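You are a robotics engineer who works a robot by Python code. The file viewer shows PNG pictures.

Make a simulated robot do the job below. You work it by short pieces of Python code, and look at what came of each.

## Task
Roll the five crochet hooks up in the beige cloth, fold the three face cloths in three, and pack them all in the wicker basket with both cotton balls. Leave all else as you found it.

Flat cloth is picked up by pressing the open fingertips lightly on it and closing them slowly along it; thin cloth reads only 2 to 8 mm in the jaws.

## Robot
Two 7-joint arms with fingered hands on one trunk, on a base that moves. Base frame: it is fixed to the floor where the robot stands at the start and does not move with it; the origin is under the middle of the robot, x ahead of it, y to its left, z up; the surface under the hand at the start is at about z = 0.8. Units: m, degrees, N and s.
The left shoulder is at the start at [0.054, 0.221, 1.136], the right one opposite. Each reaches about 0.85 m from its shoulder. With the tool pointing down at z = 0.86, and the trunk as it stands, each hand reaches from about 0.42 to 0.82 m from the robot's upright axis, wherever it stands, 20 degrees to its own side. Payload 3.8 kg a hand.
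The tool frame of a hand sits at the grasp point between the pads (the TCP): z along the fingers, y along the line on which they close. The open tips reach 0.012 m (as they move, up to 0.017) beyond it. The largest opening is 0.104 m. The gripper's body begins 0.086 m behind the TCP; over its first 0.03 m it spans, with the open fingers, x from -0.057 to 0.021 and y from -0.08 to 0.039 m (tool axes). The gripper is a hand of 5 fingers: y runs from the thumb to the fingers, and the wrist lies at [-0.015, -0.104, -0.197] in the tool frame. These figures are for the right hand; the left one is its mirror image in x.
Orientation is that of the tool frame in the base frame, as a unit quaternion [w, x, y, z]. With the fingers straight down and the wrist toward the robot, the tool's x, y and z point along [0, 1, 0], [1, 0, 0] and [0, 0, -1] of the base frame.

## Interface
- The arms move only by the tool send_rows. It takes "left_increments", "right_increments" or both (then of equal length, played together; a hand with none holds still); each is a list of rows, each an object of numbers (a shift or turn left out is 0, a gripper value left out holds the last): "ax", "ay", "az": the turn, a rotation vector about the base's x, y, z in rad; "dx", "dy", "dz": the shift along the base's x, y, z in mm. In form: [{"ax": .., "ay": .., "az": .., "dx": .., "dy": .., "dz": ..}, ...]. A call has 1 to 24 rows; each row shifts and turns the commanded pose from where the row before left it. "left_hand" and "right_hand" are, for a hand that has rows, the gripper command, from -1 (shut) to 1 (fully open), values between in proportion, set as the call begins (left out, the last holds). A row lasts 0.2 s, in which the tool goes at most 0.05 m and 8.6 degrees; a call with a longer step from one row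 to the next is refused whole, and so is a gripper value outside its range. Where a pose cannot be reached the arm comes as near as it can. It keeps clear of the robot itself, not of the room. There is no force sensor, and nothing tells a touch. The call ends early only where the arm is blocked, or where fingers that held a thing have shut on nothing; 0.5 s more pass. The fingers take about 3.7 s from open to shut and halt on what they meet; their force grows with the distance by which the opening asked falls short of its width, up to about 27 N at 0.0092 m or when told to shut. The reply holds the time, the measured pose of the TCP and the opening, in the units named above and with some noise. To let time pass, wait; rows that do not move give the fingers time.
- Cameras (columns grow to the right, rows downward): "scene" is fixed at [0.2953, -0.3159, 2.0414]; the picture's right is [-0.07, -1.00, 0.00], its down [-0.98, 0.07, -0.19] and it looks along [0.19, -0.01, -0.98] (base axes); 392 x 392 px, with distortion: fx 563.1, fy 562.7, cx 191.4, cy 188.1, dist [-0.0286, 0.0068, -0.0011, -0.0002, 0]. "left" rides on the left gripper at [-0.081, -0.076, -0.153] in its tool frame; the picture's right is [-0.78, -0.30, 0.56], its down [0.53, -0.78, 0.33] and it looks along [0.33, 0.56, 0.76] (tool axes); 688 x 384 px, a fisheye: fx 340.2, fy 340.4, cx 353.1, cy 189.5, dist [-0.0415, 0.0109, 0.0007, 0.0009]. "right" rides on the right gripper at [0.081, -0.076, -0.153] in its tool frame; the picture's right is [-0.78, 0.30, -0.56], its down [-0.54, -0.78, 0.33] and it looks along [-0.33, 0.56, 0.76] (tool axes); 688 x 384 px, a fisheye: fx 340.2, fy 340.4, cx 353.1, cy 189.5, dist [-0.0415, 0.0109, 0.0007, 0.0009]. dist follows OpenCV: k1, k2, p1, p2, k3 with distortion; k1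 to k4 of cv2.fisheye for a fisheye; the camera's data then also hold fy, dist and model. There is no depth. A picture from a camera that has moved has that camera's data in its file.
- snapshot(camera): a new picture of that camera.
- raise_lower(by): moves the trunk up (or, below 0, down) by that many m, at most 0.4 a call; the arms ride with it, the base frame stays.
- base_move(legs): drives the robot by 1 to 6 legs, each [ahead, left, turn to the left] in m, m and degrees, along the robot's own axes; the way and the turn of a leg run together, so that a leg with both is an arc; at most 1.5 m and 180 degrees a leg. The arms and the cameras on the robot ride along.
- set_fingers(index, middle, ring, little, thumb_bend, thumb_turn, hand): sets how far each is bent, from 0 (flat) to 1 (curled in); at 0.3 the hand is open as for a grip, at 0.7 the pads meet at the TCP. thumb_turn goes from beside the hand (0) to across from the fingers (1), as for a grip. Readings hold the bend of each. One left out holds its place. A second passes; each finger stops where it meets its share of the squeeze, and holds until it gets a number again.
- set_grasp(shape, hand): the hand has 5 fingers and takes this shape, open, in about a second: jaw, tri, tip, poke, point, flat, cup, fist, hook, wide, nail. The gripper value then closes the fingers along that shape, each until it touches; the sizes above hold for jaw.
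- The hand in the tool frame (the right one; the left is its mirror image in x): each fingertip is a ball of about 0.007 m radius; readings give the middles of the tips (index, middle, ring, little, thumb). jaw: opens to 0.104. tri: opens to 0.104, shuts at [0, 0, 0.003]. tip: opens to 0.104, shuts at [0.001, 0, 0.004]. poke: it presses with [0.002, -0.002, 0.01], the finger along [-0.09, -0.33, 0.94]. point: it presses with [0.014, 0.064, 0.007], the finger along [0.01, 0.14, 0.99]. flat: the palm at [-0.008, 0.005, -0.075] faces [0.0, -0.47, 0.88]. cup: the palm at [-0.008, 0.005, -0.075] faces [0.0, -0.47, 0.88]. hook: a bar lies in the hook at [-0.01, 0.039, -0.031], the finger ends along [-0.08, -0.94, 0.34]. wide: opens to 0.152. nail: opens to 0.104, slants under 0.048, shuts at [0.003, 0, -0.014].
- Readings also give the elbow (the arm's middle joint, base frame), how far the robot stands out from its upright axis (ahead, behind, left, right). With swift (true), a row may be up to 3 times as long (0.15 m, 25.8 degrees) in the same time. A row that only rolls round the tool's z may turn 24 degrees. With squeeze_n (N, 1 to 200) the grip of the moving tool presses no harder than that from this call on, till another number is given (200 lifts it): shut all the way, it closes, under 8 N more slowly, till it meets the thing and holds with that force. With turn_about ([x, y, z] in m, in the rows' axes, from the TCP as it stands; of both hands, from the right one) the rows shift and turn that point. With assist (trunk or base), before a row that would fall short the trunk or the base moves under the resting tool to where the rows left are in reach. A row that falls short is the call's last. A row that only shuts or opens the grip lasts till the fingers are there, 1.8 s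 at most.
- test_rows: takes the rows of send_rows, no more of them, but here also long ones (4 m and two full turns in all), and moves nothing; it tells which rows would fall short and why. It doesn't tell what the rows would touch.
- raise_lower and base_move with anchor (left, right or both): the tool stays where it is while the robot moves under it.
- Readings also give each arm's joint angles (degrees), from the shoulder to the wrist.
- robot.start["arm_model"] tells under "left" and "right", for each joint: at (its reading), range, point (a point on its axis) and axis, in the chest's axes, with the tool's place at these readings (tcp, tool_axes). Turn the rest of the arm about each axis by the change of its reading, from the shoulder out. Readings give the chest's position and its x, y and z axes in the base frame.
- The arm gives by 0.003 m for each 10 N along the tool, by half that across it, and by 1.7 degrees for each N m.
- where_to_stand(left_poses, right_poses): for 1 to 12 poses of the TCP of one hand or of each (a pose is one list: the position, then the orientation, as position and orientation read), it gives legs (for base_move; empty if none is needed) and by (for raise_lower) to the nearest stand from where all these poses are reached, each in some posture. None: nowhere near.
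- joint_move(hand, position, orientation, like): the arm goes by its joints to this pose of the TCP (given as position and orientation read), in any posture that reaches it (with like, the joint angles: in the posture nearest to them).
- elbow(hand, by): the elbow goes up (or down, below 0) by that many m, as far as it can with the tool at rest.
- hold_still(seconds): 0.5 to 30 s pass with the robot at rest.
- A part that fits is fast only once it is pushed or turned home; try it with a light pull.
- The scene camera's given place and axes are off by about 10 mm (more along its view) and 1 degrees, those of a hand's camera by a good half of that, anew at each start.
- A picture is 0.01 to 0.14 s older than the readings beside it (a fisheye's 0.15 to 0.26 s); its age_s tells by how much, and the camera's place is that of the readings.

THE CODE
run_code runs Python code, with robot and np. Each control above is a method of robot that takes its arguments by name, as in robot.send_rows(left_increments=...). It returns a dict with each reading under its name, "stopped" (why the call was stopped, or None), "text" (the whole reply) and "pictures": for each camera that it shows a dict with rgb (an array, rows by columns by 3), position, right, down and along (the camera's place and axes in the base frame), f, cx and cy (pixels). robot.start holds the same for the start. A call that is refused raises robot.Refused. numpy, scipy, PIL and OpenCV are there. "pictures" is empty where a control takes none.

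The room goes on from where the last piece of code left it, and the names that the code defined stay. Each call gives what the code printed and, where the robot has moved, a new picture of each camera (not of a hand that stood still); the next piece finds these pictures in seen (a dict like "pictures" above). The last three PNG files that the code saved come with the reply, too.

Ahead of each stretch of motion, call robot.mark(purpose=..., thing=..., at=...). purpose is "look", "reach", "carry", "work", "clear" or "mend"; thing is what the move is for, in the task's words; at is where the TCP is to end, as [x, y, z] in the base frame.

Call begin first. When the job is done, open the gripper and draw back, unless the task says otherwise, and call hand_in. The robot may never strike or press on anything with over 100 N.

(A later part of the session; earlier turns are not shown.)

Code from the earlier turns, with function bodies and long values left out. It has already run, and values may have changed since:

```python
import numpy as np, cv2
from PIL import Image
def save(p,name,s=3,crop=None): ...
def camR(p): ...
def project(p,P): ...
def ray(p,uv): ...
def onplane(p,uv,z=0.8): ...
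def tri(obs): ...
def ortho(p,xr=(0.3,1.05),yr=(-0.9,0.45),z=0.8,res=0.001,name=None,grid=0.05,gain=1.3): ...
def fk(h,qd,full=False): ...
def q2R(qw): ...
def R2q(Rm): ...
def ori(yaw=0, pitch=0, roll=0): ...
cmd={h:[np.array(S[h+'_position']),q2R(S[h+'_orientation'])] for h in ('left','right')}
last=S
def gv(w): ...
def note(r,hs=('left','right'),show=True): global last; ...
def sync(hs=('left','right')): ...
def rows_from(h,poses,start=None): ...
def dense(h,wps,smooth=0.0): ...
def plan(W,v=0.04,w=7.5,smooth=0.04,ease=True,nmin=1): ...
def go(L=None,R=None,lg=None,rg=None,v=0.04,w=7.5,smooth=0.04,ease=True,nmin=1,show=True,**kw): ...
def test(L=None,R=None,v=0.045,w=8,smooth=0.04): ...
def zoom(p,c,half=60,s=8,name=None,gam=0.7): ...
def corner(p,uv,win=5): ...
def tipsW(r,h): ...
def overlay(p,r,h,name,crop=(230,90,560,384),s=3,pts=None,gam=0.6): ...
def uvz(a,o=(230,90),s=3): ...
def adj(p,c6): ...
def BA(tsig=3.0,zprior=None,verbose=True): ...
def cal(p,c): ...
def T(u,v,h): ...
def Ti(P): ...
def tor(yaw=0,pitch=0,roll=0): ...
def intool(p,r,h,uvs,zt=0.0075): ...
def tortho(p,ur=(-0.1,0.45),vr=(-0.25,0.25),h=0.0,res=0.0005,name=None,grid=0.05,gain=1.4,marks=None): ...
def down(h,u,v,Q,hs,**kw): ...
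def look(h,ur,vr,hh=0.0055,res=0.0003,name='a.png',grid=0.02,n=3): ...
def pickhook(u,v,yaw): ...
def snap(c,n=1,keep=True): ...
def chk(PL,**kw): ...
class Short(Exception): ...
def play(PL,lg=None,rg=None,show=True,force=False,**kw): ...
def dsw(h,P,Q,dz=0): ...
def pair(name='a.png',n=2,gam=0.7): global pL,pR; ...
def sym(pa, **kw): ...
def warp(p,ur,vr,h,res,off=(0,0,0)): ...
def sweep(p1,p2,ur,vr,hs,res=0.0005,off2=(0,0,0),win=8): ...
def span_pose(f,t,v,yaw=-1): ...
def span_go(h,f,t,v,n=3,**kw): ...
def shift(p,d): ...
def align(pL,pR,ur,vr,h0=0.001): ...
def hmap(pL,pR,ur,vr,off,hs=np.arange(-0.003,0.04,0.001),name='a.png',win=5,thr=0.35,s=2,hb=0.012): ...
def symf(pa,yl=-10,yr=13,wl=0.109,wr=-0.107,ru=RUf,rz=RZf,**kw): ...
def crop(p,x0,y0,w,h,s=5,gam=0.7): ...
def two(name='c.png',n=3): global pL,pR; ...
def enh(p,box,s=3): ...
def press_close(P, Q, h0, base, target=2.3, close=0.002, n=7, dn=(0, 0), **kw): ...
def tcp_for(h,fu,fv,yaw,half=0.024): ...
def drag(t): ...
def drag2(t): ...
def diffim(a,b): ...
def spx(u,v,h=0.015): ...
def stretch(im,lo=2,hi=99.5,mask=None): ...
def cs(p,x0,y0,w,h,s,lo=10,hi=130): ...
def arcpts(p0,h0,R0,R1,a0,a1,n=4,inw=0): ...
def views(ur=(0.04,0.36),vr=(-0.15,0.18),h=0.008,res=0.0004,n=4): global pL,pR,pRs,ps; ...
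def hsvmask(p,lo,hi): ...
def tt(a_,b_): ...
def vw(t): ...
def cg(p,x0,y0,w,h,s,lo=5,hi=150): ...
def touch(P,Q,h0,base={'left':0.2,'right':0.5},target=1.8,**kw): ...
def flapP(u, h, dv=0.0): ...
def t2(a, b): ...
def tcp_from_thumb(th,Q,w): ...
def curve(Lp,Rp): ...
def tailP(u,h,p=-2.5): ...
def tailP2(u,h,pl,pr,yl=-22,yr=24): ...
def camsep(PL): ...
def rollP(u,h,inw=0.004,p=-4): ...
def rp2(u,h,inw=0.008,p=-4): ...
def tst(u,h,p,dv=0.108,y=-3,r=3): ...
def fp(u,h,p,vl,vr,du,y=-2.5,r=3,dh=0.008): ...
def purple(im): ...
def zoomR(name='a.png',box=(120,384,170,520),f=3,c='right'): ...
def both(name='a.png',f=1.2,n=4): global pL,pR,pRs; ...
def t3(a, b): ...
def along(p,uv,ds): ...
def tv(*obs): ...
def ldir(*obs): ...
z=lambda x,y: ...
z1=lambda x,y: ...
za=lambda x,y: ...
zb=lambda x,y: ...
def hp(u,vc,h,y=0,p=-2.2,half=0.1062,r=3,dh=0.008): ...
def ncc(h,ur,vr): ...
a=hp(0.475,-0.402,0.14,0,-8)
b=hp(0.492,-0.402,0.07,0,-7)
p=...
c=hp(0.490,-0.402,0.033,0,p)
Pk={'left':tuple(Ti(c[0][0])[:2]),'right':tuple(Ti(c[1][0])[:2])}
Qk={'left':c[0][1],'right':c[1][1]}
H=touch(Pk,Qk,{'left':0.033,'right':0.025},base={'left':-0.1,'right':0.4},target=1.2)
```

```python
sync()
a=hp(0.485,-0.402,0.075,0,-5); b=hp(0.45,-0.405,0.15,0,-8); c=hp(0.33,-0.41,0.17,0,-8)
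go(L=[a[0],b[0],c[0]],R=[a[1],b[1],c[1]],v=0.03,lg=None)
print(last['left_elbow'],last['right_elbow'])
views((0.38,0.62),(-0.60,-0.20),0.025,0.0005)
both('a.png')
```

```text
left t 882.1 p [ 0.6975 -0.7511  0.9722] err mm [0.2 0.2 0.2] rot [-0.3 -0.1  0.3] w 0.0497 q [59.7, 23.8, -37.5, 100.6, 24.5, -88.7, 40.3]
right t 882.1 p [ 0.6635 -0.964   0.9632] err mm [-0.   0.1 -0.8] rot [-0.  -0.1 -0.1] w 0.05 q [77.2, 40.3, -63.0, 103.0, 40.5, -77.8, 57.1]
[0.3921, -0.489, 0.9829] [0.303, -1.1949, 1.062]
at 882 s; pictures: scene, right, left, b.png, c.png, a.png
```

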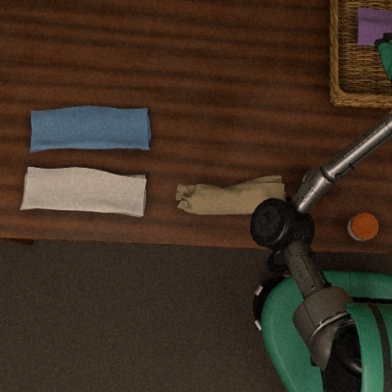

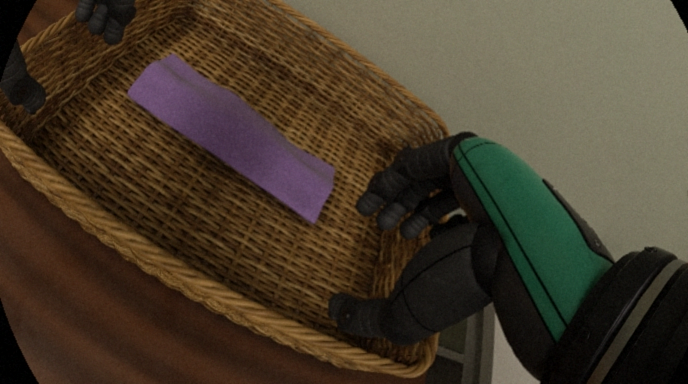

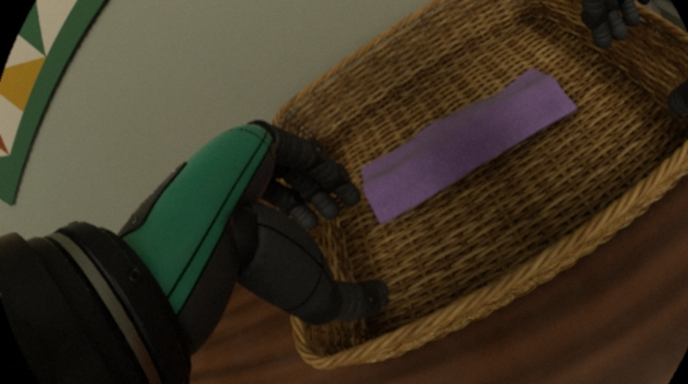

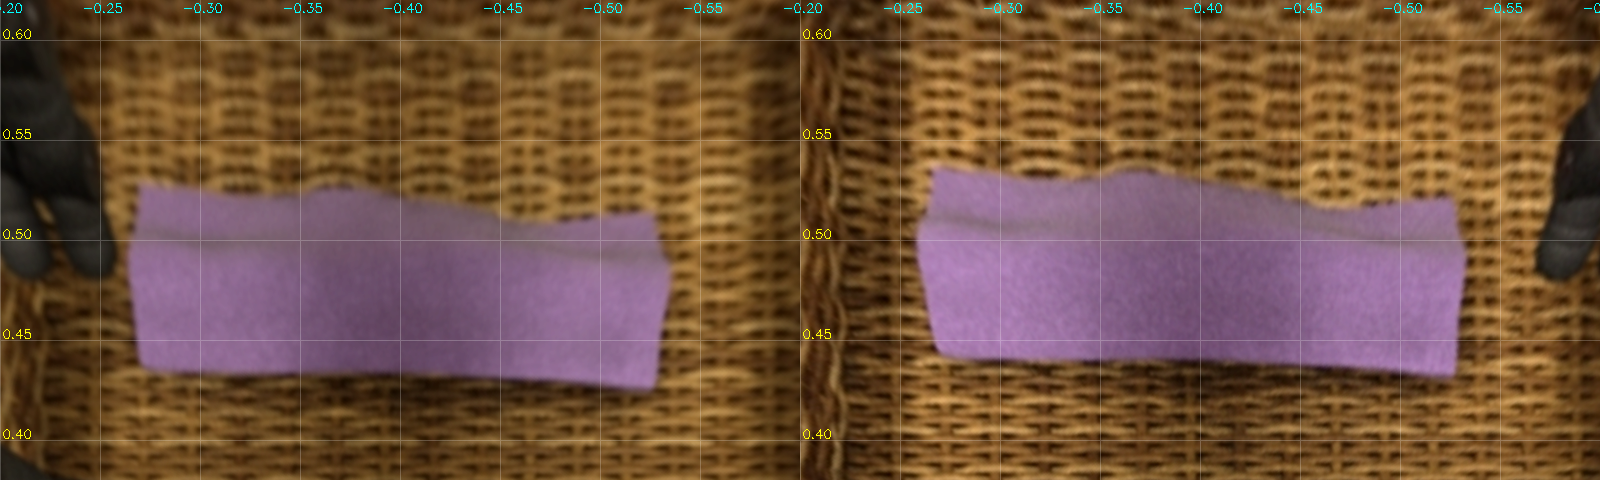

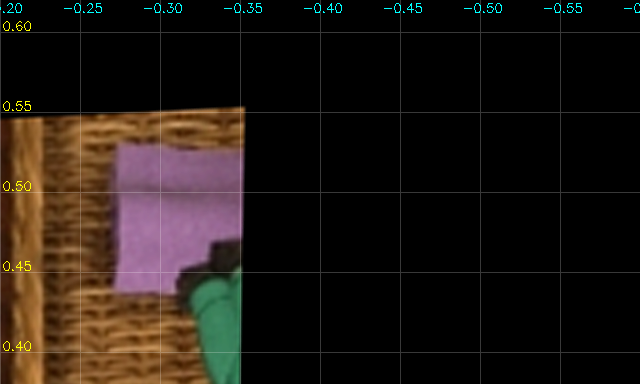

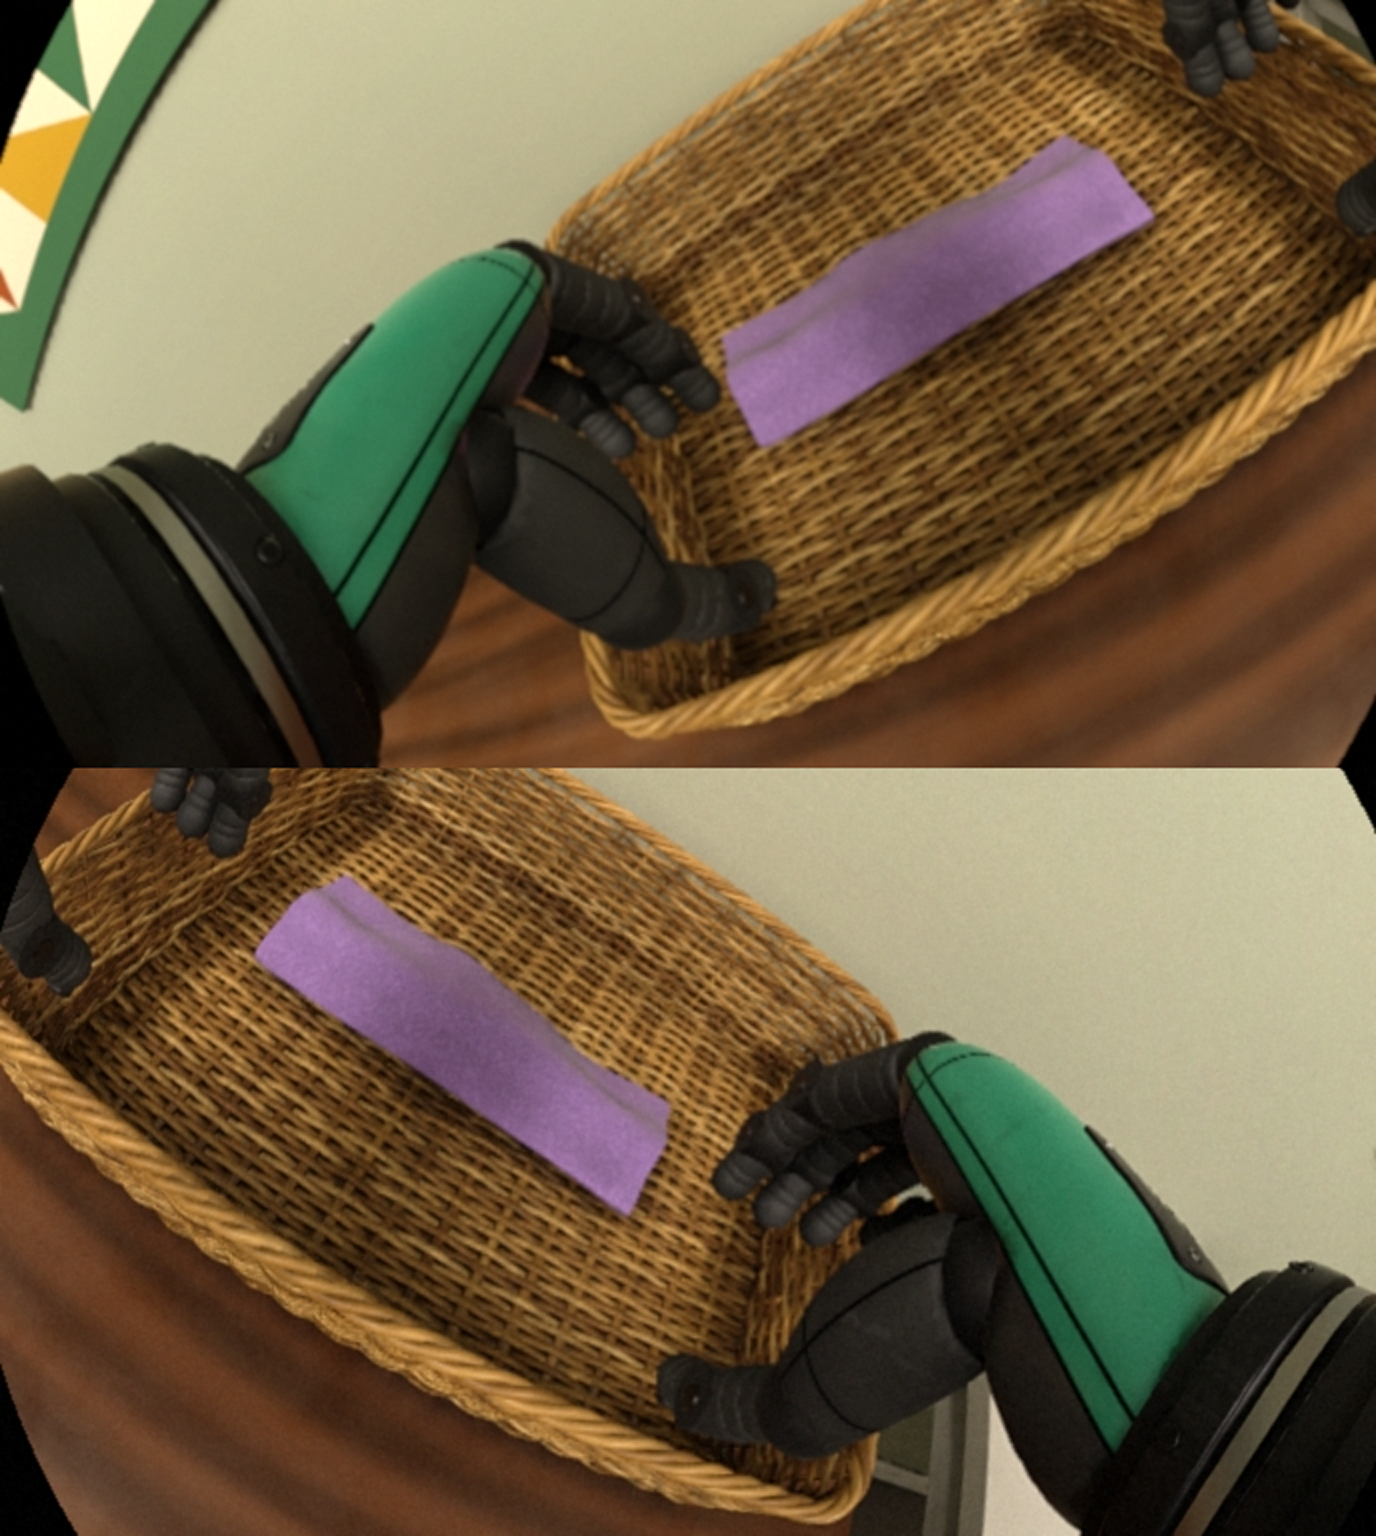

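```python
for nm,a,b in [('NL',(763,447),(257,955)),('humpL',(727,368),(305,893)),('FL',(724,337),(347,877)),('NR',(1155,215),(628,1213)),('humpR',(1100,150),(667,1140)),('FR',(1067,136),(668,1106))]:
    print(nm,t3(a,b))
pl=cal(snap('left',12,False),'left'); pr=cal(snap('right',12,False),'right')
a=cv2.resize(pl['rgb'][50:240,345:595],None,fx=4,fy=4,interpolation=cv2.INTER_LANCZOS4); b=cv2.resize(pr['rgb'][45:235,110:350],None,fx=4,fy=4,interpolation=cv2.INTER_LANCZOS4)
Image.fromarray(np.clip(np.hstack([a,b])*2.0,0,255).astype(np.uint8)).save('a.png')
ps=cal(snap('scene',12),'scene')
Image.fromarray(np.clip(cv2.resize(ps['rgb'][0:60,340:392],None,fx=12,fy=12,interpolation=cv2.INTER_LANCZOS4)*2.0,0,255).astype(np.uint8)).save('c.png')
```

```text
NL (array([ 0.4407, -0.2716,  0.0242]), np.float64(3.6))
humpL (array([ 0.4741, -0.2779,  0.0547]), np.float64(0.7))
FL (array([ 0.526 , -0.2729,  0.0291]), np.float64(3.3))
NR (array([ 0.4185, -0.5208,  0.0412]), np.float64(3.1))
humpR (array([ 0.4719, -0.5256,  0.0452]), np.float64(2.7))
FR (array([ 0.4988, -0.5203,  0.041 ]), np.float64(2.7))
at 882 s; pictures: a.png, c.png
```

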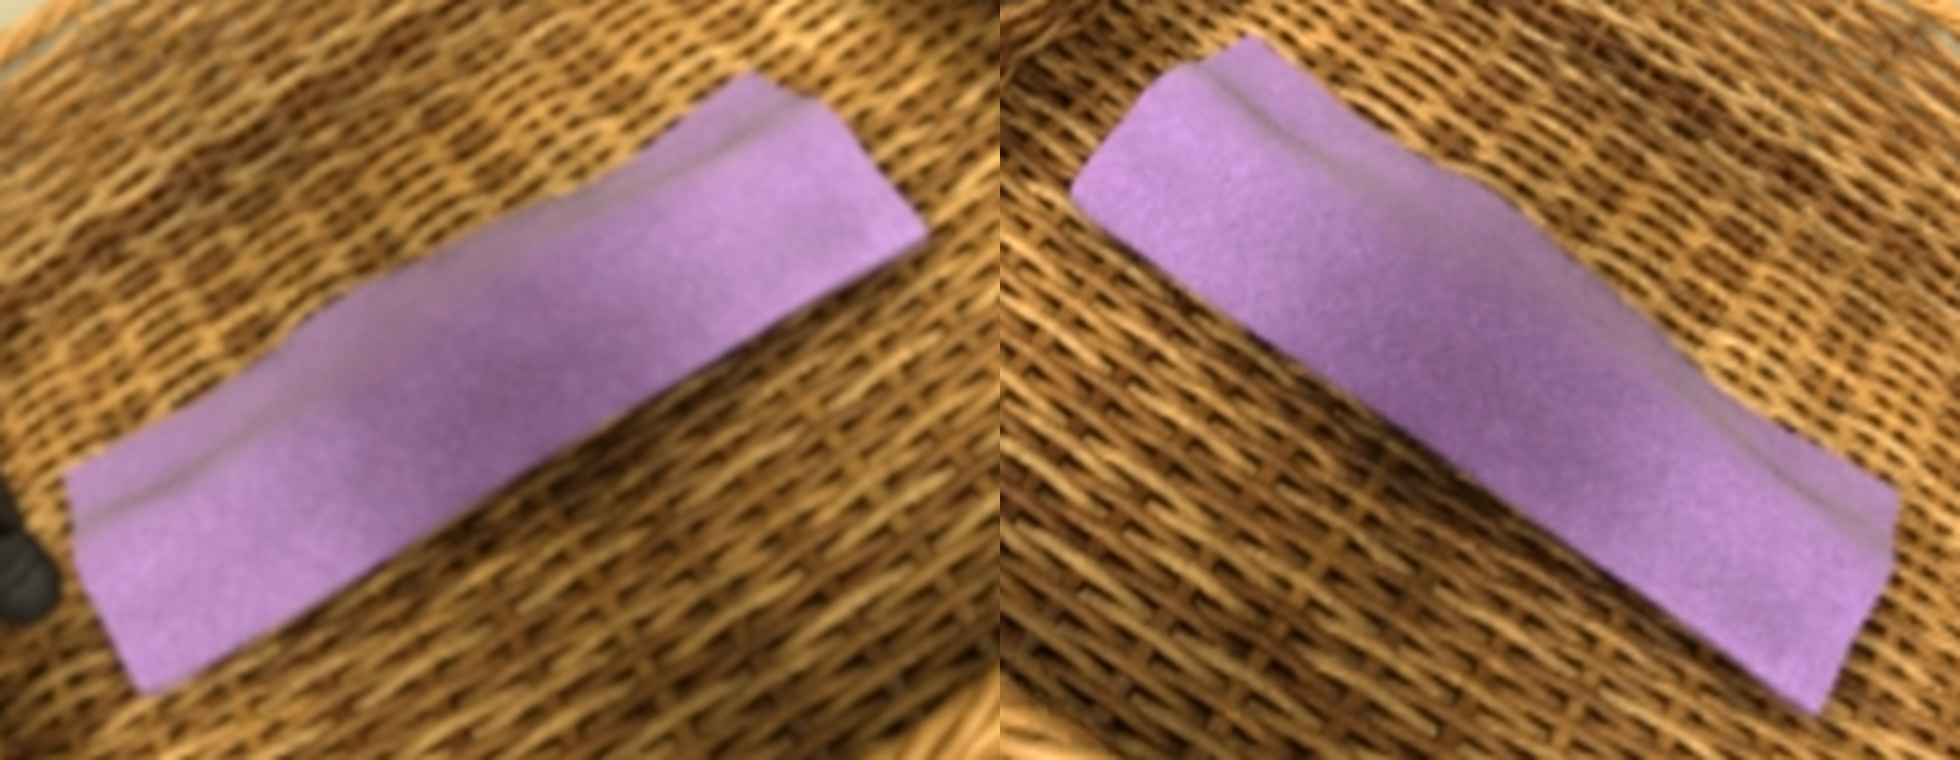

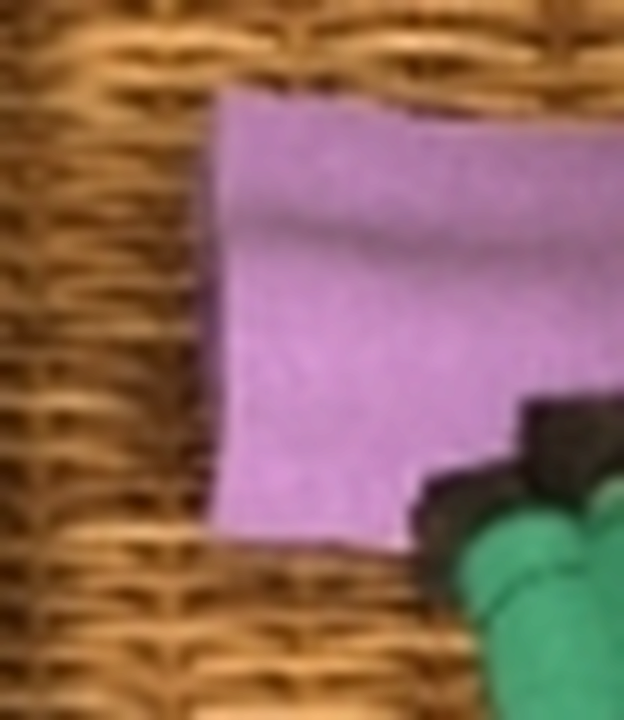

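```python
robot.mark(purpose='reach',thing='blue face cloth, folded',at=T(0.205,0.437,0.02).tolist())
r=robot.base_move(legs=[[-0.03,0.29,0]]); note(r,show=False); sync()
pl=cal(snap('left',16),'left'); print(np.round(Ti(np.array(pl['position'])),3))
q=project(pl,T(0.48,-0.28,0.025)[None])[0]; print(q)
x,y=int(q[0]),int(q[1]); im=cv2.copyMakeBorder(pl['rgb'],60,60,60,60,0)[y:y+120,x:x+140]
Image.fromarray(np.clip(cv2.resize(im,None,fx=9,fy=9,interpolation=cv2.INTER_LANCZOS4)*2.0,0,255).astype(np.uint8)).save('a.png')
```

```text
[ 0.191 -0.085  0.32 ]
[557.54281069  50.77933975]
at 885 s; pictures: scene, right, left, a.png
```

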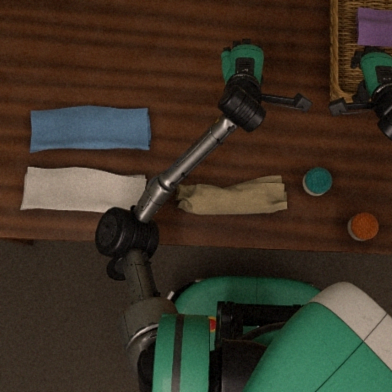

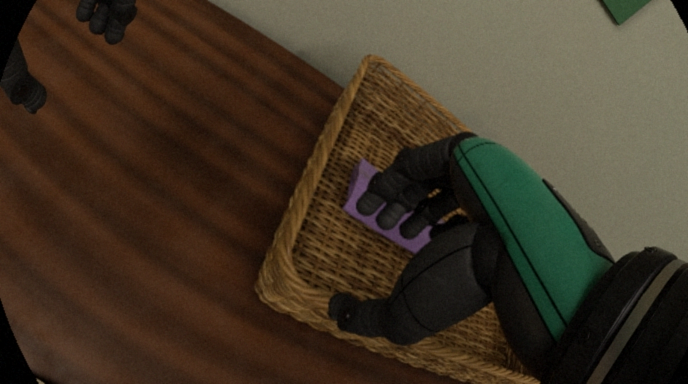

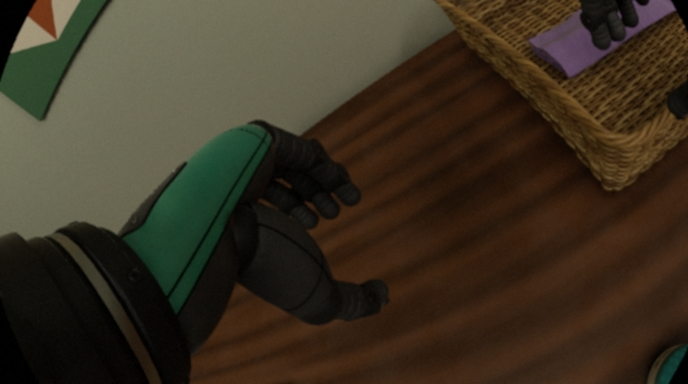

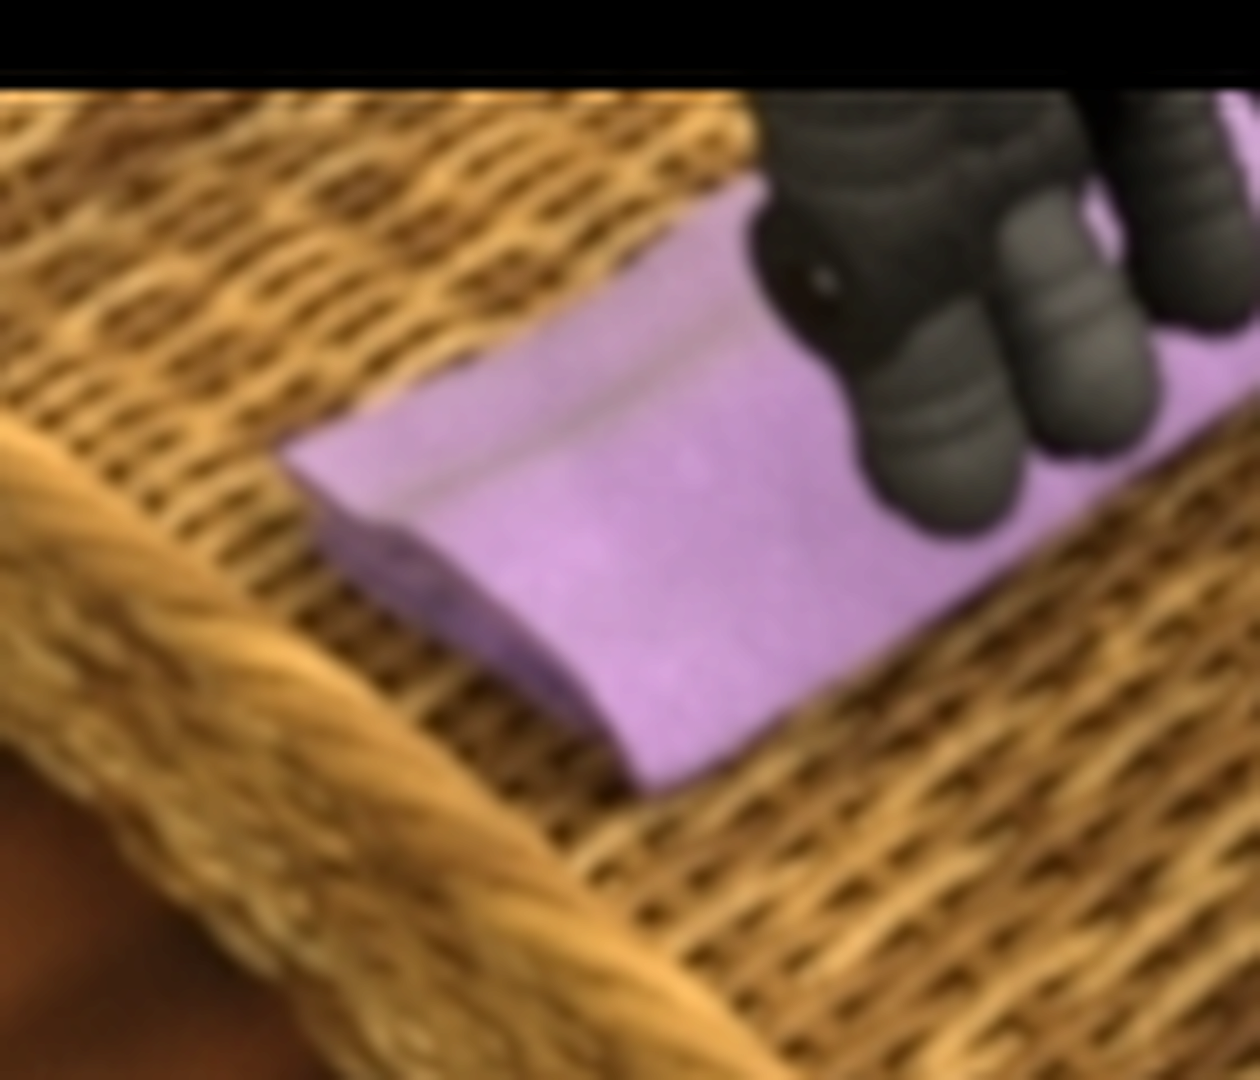

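```python
r=robot.base_move(legs=[[-0.02,0.445,0]]); note(r,show=False); sync()
print(r['stopped'],r['robot x, y, heading'],Ti(np.r_[r['robot x, y, heading'][:2],0.8]))
a=hp(0.215,0.331,0.065,2,-2.2)
go(L=[a[0]],R=[a[1]],v=0.03,lg=gv(0.046),rg=gv(0.046))
print(last['left_elbow'],last['right_elbow'])
views((0.10,0.34),(0.14,0.52),0.014,0.0005)
```

```text
None [0.1149, -0.0342, -7.1] [-0.34324619  0.32877424 -0.002     ]
left t 890.3 p [ 0.6788 -0.0016  0.867 ] err mm [-0.2 -0.5  0. ] rot [-0.   0.  -0.3] w 0.0459 q [44.9, 28.5, -39.7, 109.0, 20.7, -86.4, 45.9]
right t 890.3 p [ 0.653  -0.2157  0.8592] err mm [ 0.5 -0.9  0.2] rot [ 0.1  0.2 -0.2] w 0.0462 q [66.8, 44.4, -67.4, 108.8, 36.6, -73.3, 61.7]
[0.383, 0.2769, 0.9369] [0.3149, -0.4701, 1.0268]
at 890 s; pictures: scene, right, left, a.png, b.png, c.png
```

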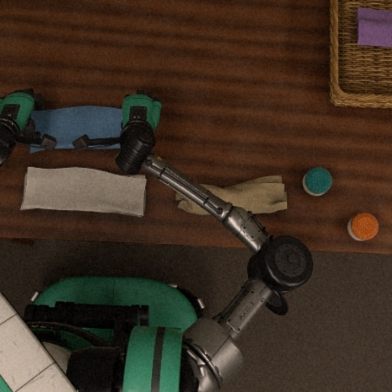

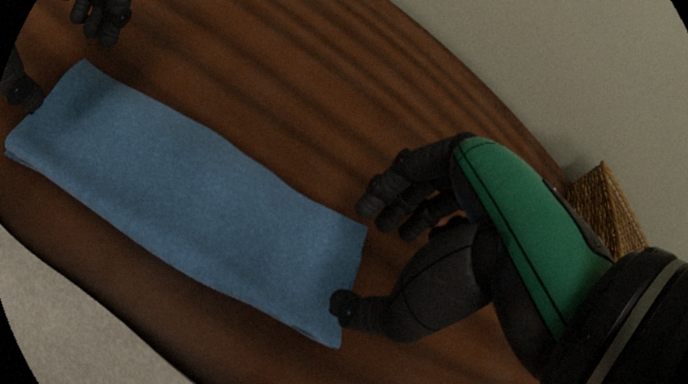

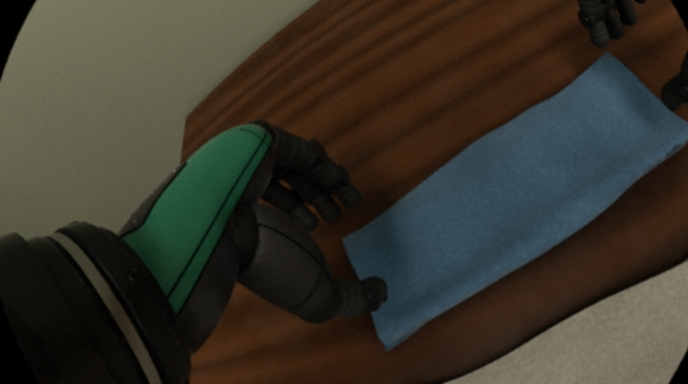

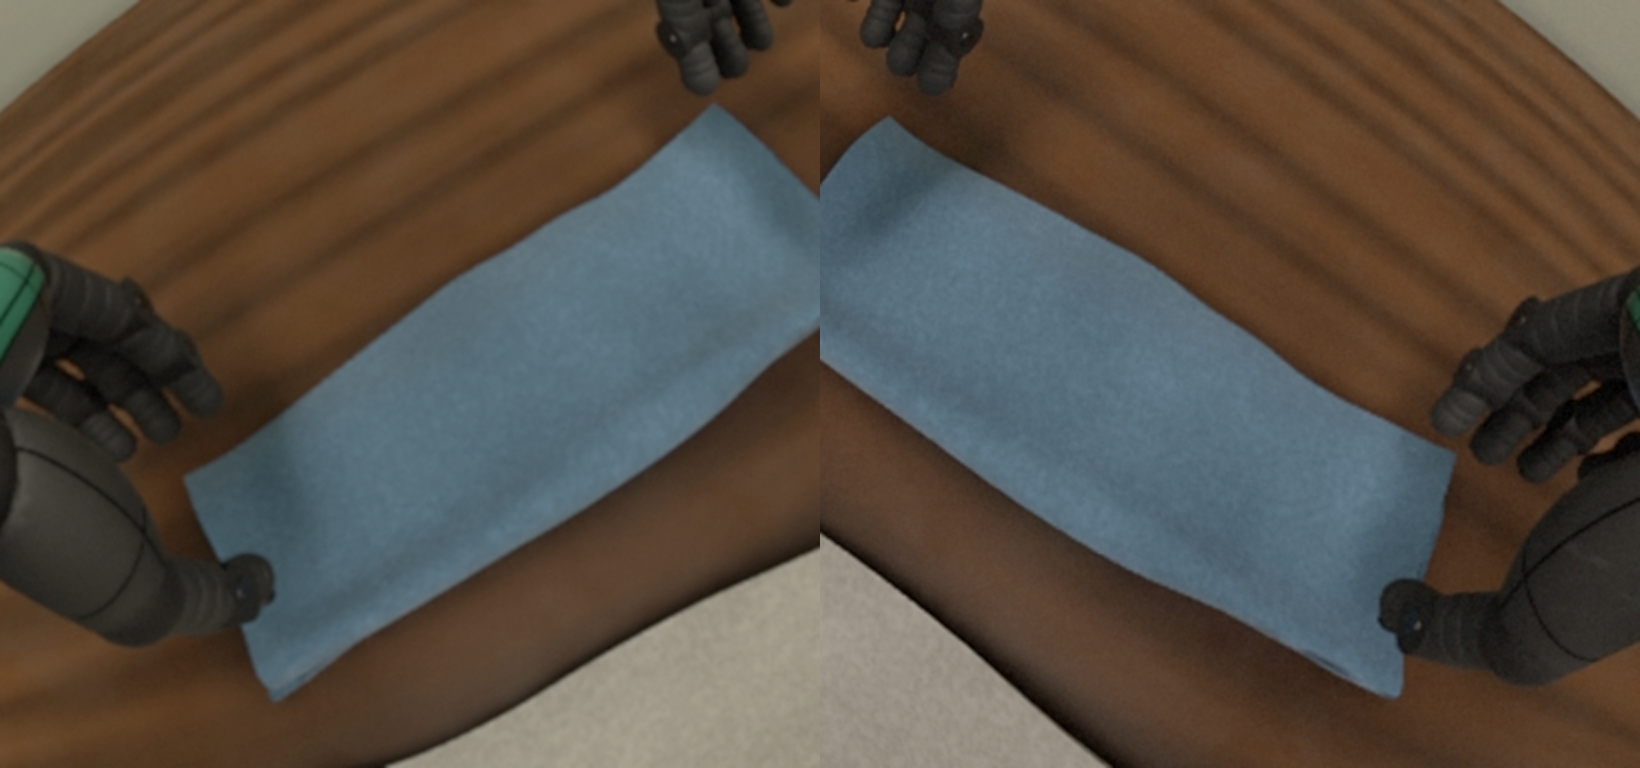

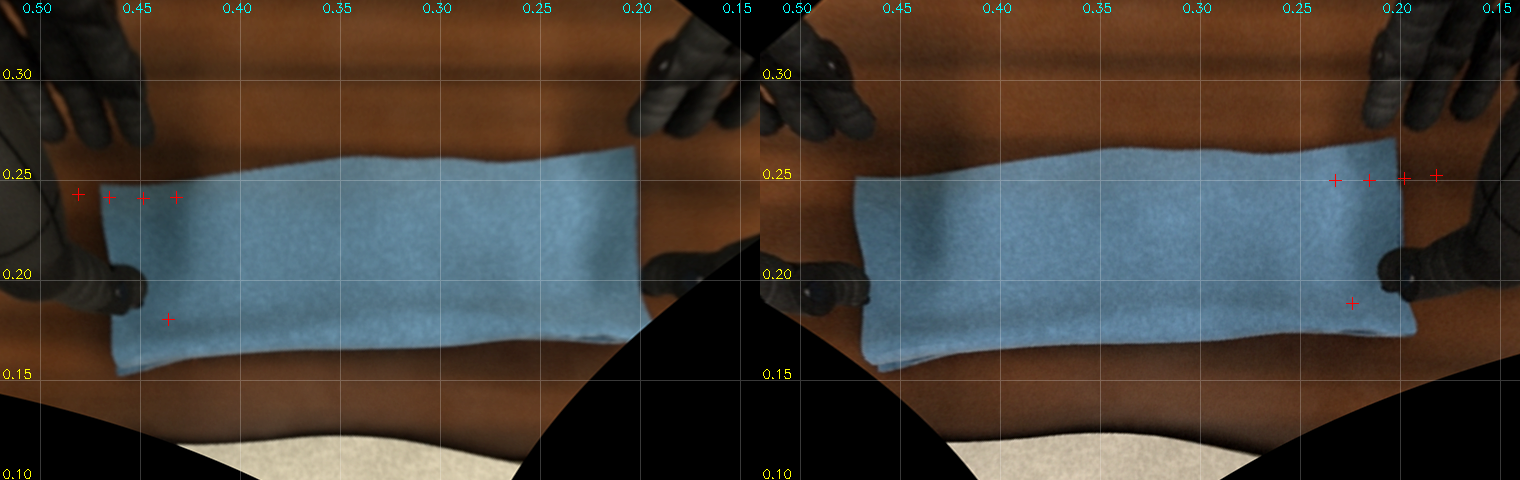

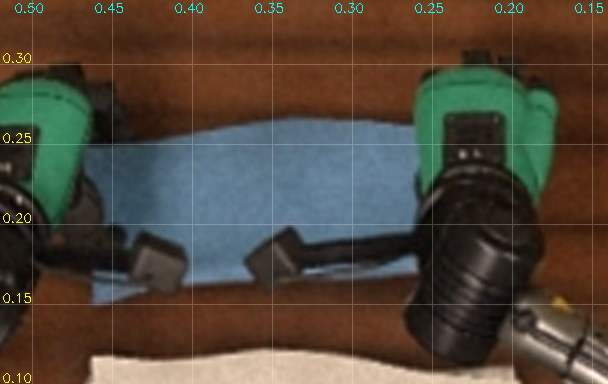

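```python
Ps={'left':(0.202,0.439),'right':(0.2145,0.2245)}
QLs=tor(3,-2.2,-3); QRs=tor(3,-2.2,3)
go(L=[(T(*Ps['left'],0.032),QLs)],R=[(T(*Ps['right'],0.024),QRs)],v=0.02,show=False)
print({h:round((last[h+'_position'][2]-cmd[h][0][2])*1000,1) for h in Ps})
press_close(Ps,{'left':QLs,'right':QRs},{'left':0.018,'right':0.0095},{'left':0.1,'right':0.4},target=2.3,close=0.003,n=9)
views((0.10,0.34),(0.14,0.52),0.014,0.0005)
```

```text
{'left': np.float64(0.2), 'right': np.float64(0.1)}
press {'left': np.float64(2.2), 'right': np.float64(2.0)} {'left': 0.018, 'right': 0.0095}
left t 895.8 p [0.6706 0.0009 0.8233] err mm [ 0.6 -1.1  3.4] rot [-0.2 -0.3 -0.3] w 0.0 q [39.7, 29.3, -41.2, 108.3, 16.5, -81.2, 48.3]
right t 895.8 p [ 0.6543 -0.2117  0.8158] err mm [0.7 0.6 4.6] rot [ 0.2 -0.1 -0.2] w 0.0 q [62.8, 43.1, -69.2, 105.6, 32.0, -68.1, 62.2]
left [[-0.0054, 0.0073, 0.0054], [0.0107, 0.0083, 0.0045], [0.0279, 0.0005, 0.001], [0.0433, 0.0024, -0.0129], [-0.0013, -0.0161, 0.0035]]
right [[0.0062, 0.0054, 0.005], [-0.0113, 0.0063, 0.0051], [-0.028, -0.0002, -0.0001], [-0.043, 0.002, -0.0123], [0.0019, -0.0167, 0.0049]]
at 896 s; pictures: scene, right, left, a.png, b.png, c.png
```

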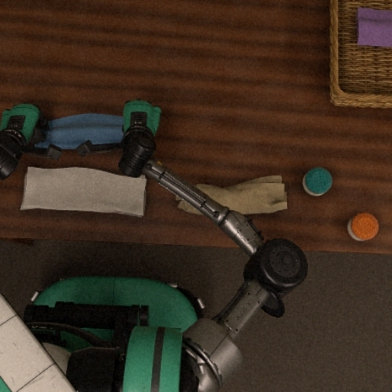

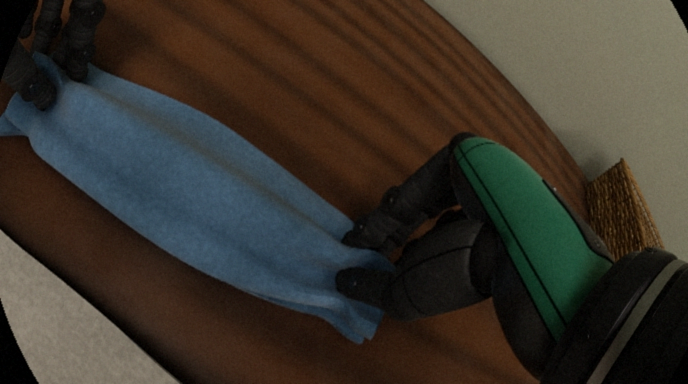

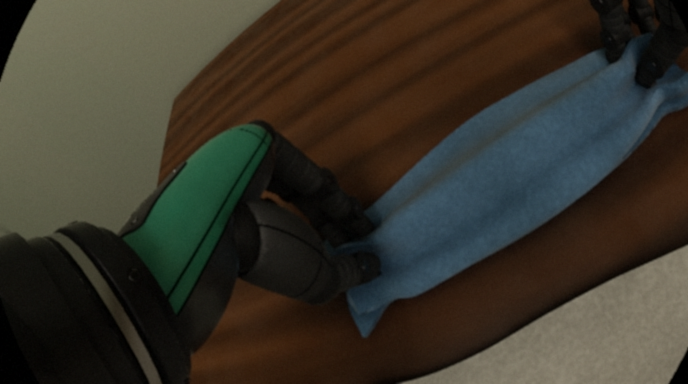

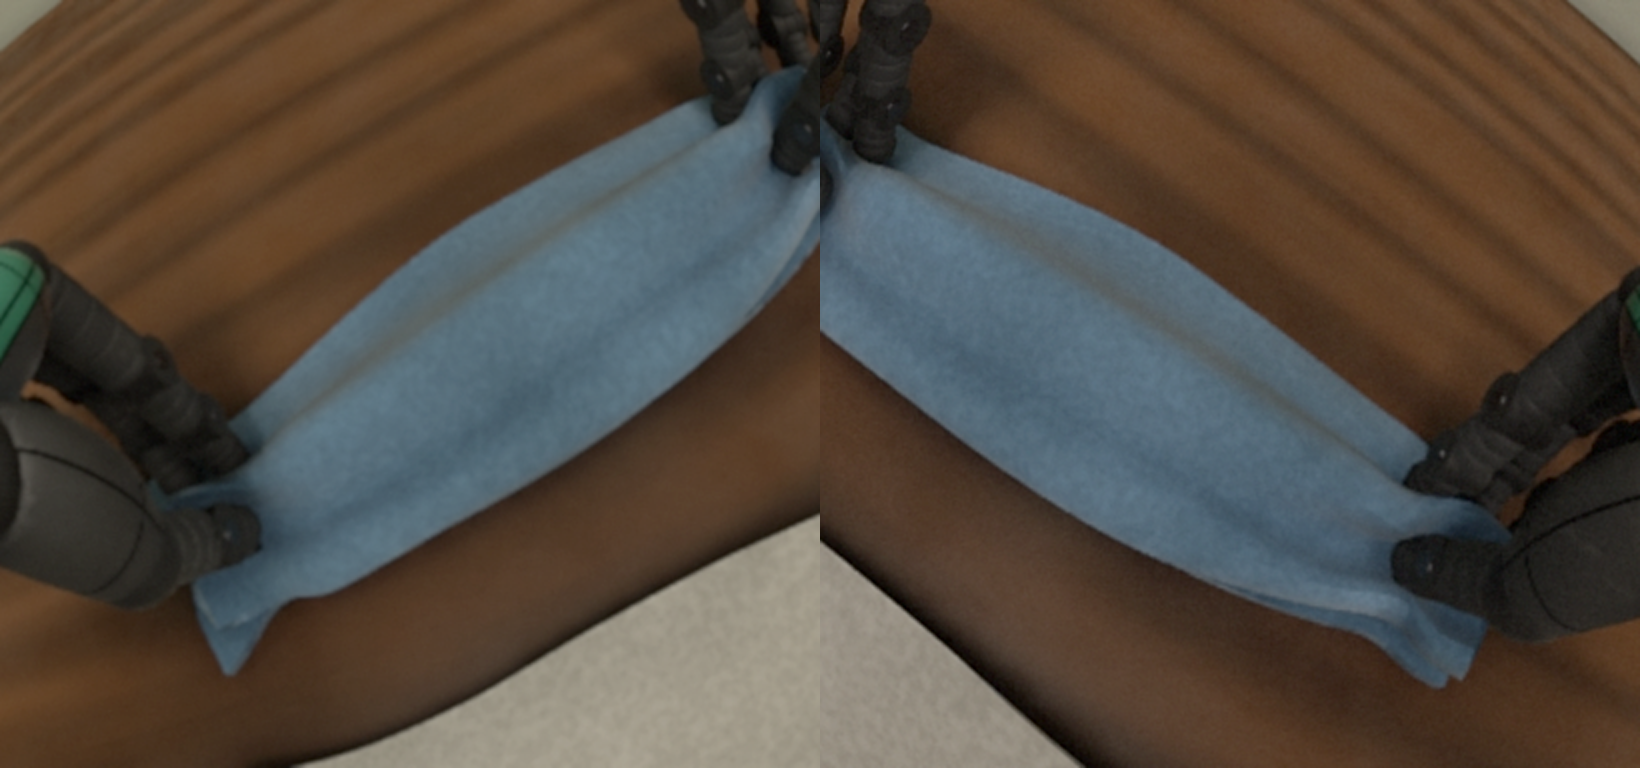

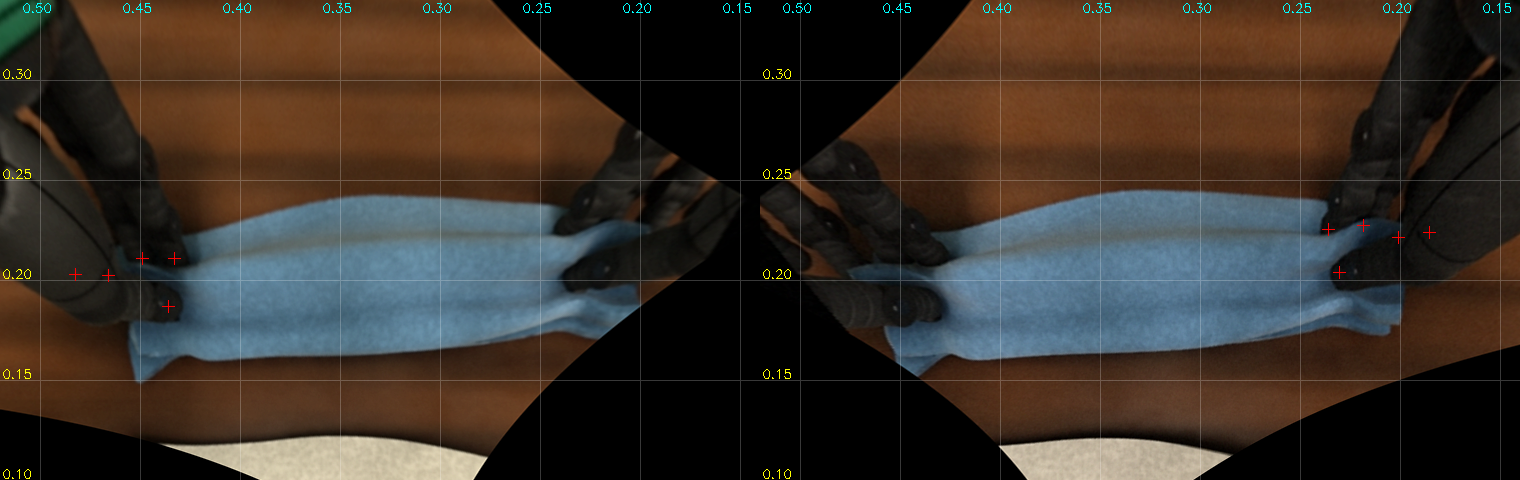

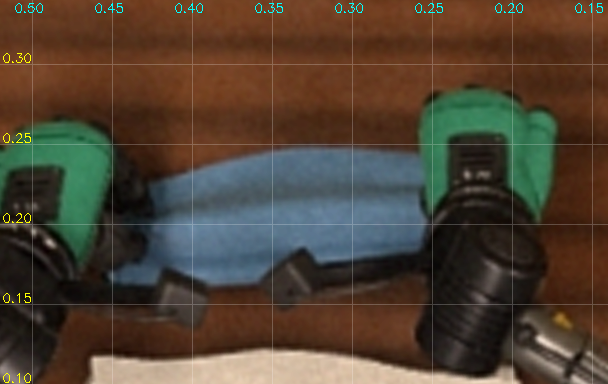

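```python
robot.mark(purpose='carry',thing='blue face cloth, folded',at=T(0.385,-0.297,0.035).tolist())
try: go(L=[(T(0.202,0.4385,0.052),QLs)],R=[(T(0.2145,0.225,0.044),QRs)],v=0.010)
except Short: pass
print(last['left_fingertips'],last['right_fingertips'])
views((0.10,0.34),(0.14,0.52),0.03,0.0005)
```

```text
left t 897.8 p [6.703e-01 8.000e-04 8.544e-01] err mm [ 0.4 -0.7  0.4] rot [-0.1  0.  -0.3] w 0.0 q [43.1, 29.5, -40.5, 110.4, 19.3, -85.9, 48.0]
right t 897.8 p [ 0.6536 -0.2116  0.8466] err mm [-0.1  0.2  0.6] rot [ 0.1  0.1 -0.4] w 0.0 q [66.1, 43.9, -68.3, 108.0, 35.5, -71.7, 61.6]
[[-0.0054, 0.0073, 0.0054], [0.0113, 0.0078, 0.0048], [0.0279, 0.0005, 0.001], [0.0433, 0.0024, -0.0129], [-0.0013, -0.0161, 0.0035]] [[0.0069, 0.0049, 0.0046], [-0.0112, 0.0063, 0.0057], [-0.028, -0.0002, -0.0001], [-0.043, 0.002, -0.0123], [0.0012, -0.0179, 0.0048]]
at 898 s; pictures: scene, right, left, a.png, b.png, c.png
```

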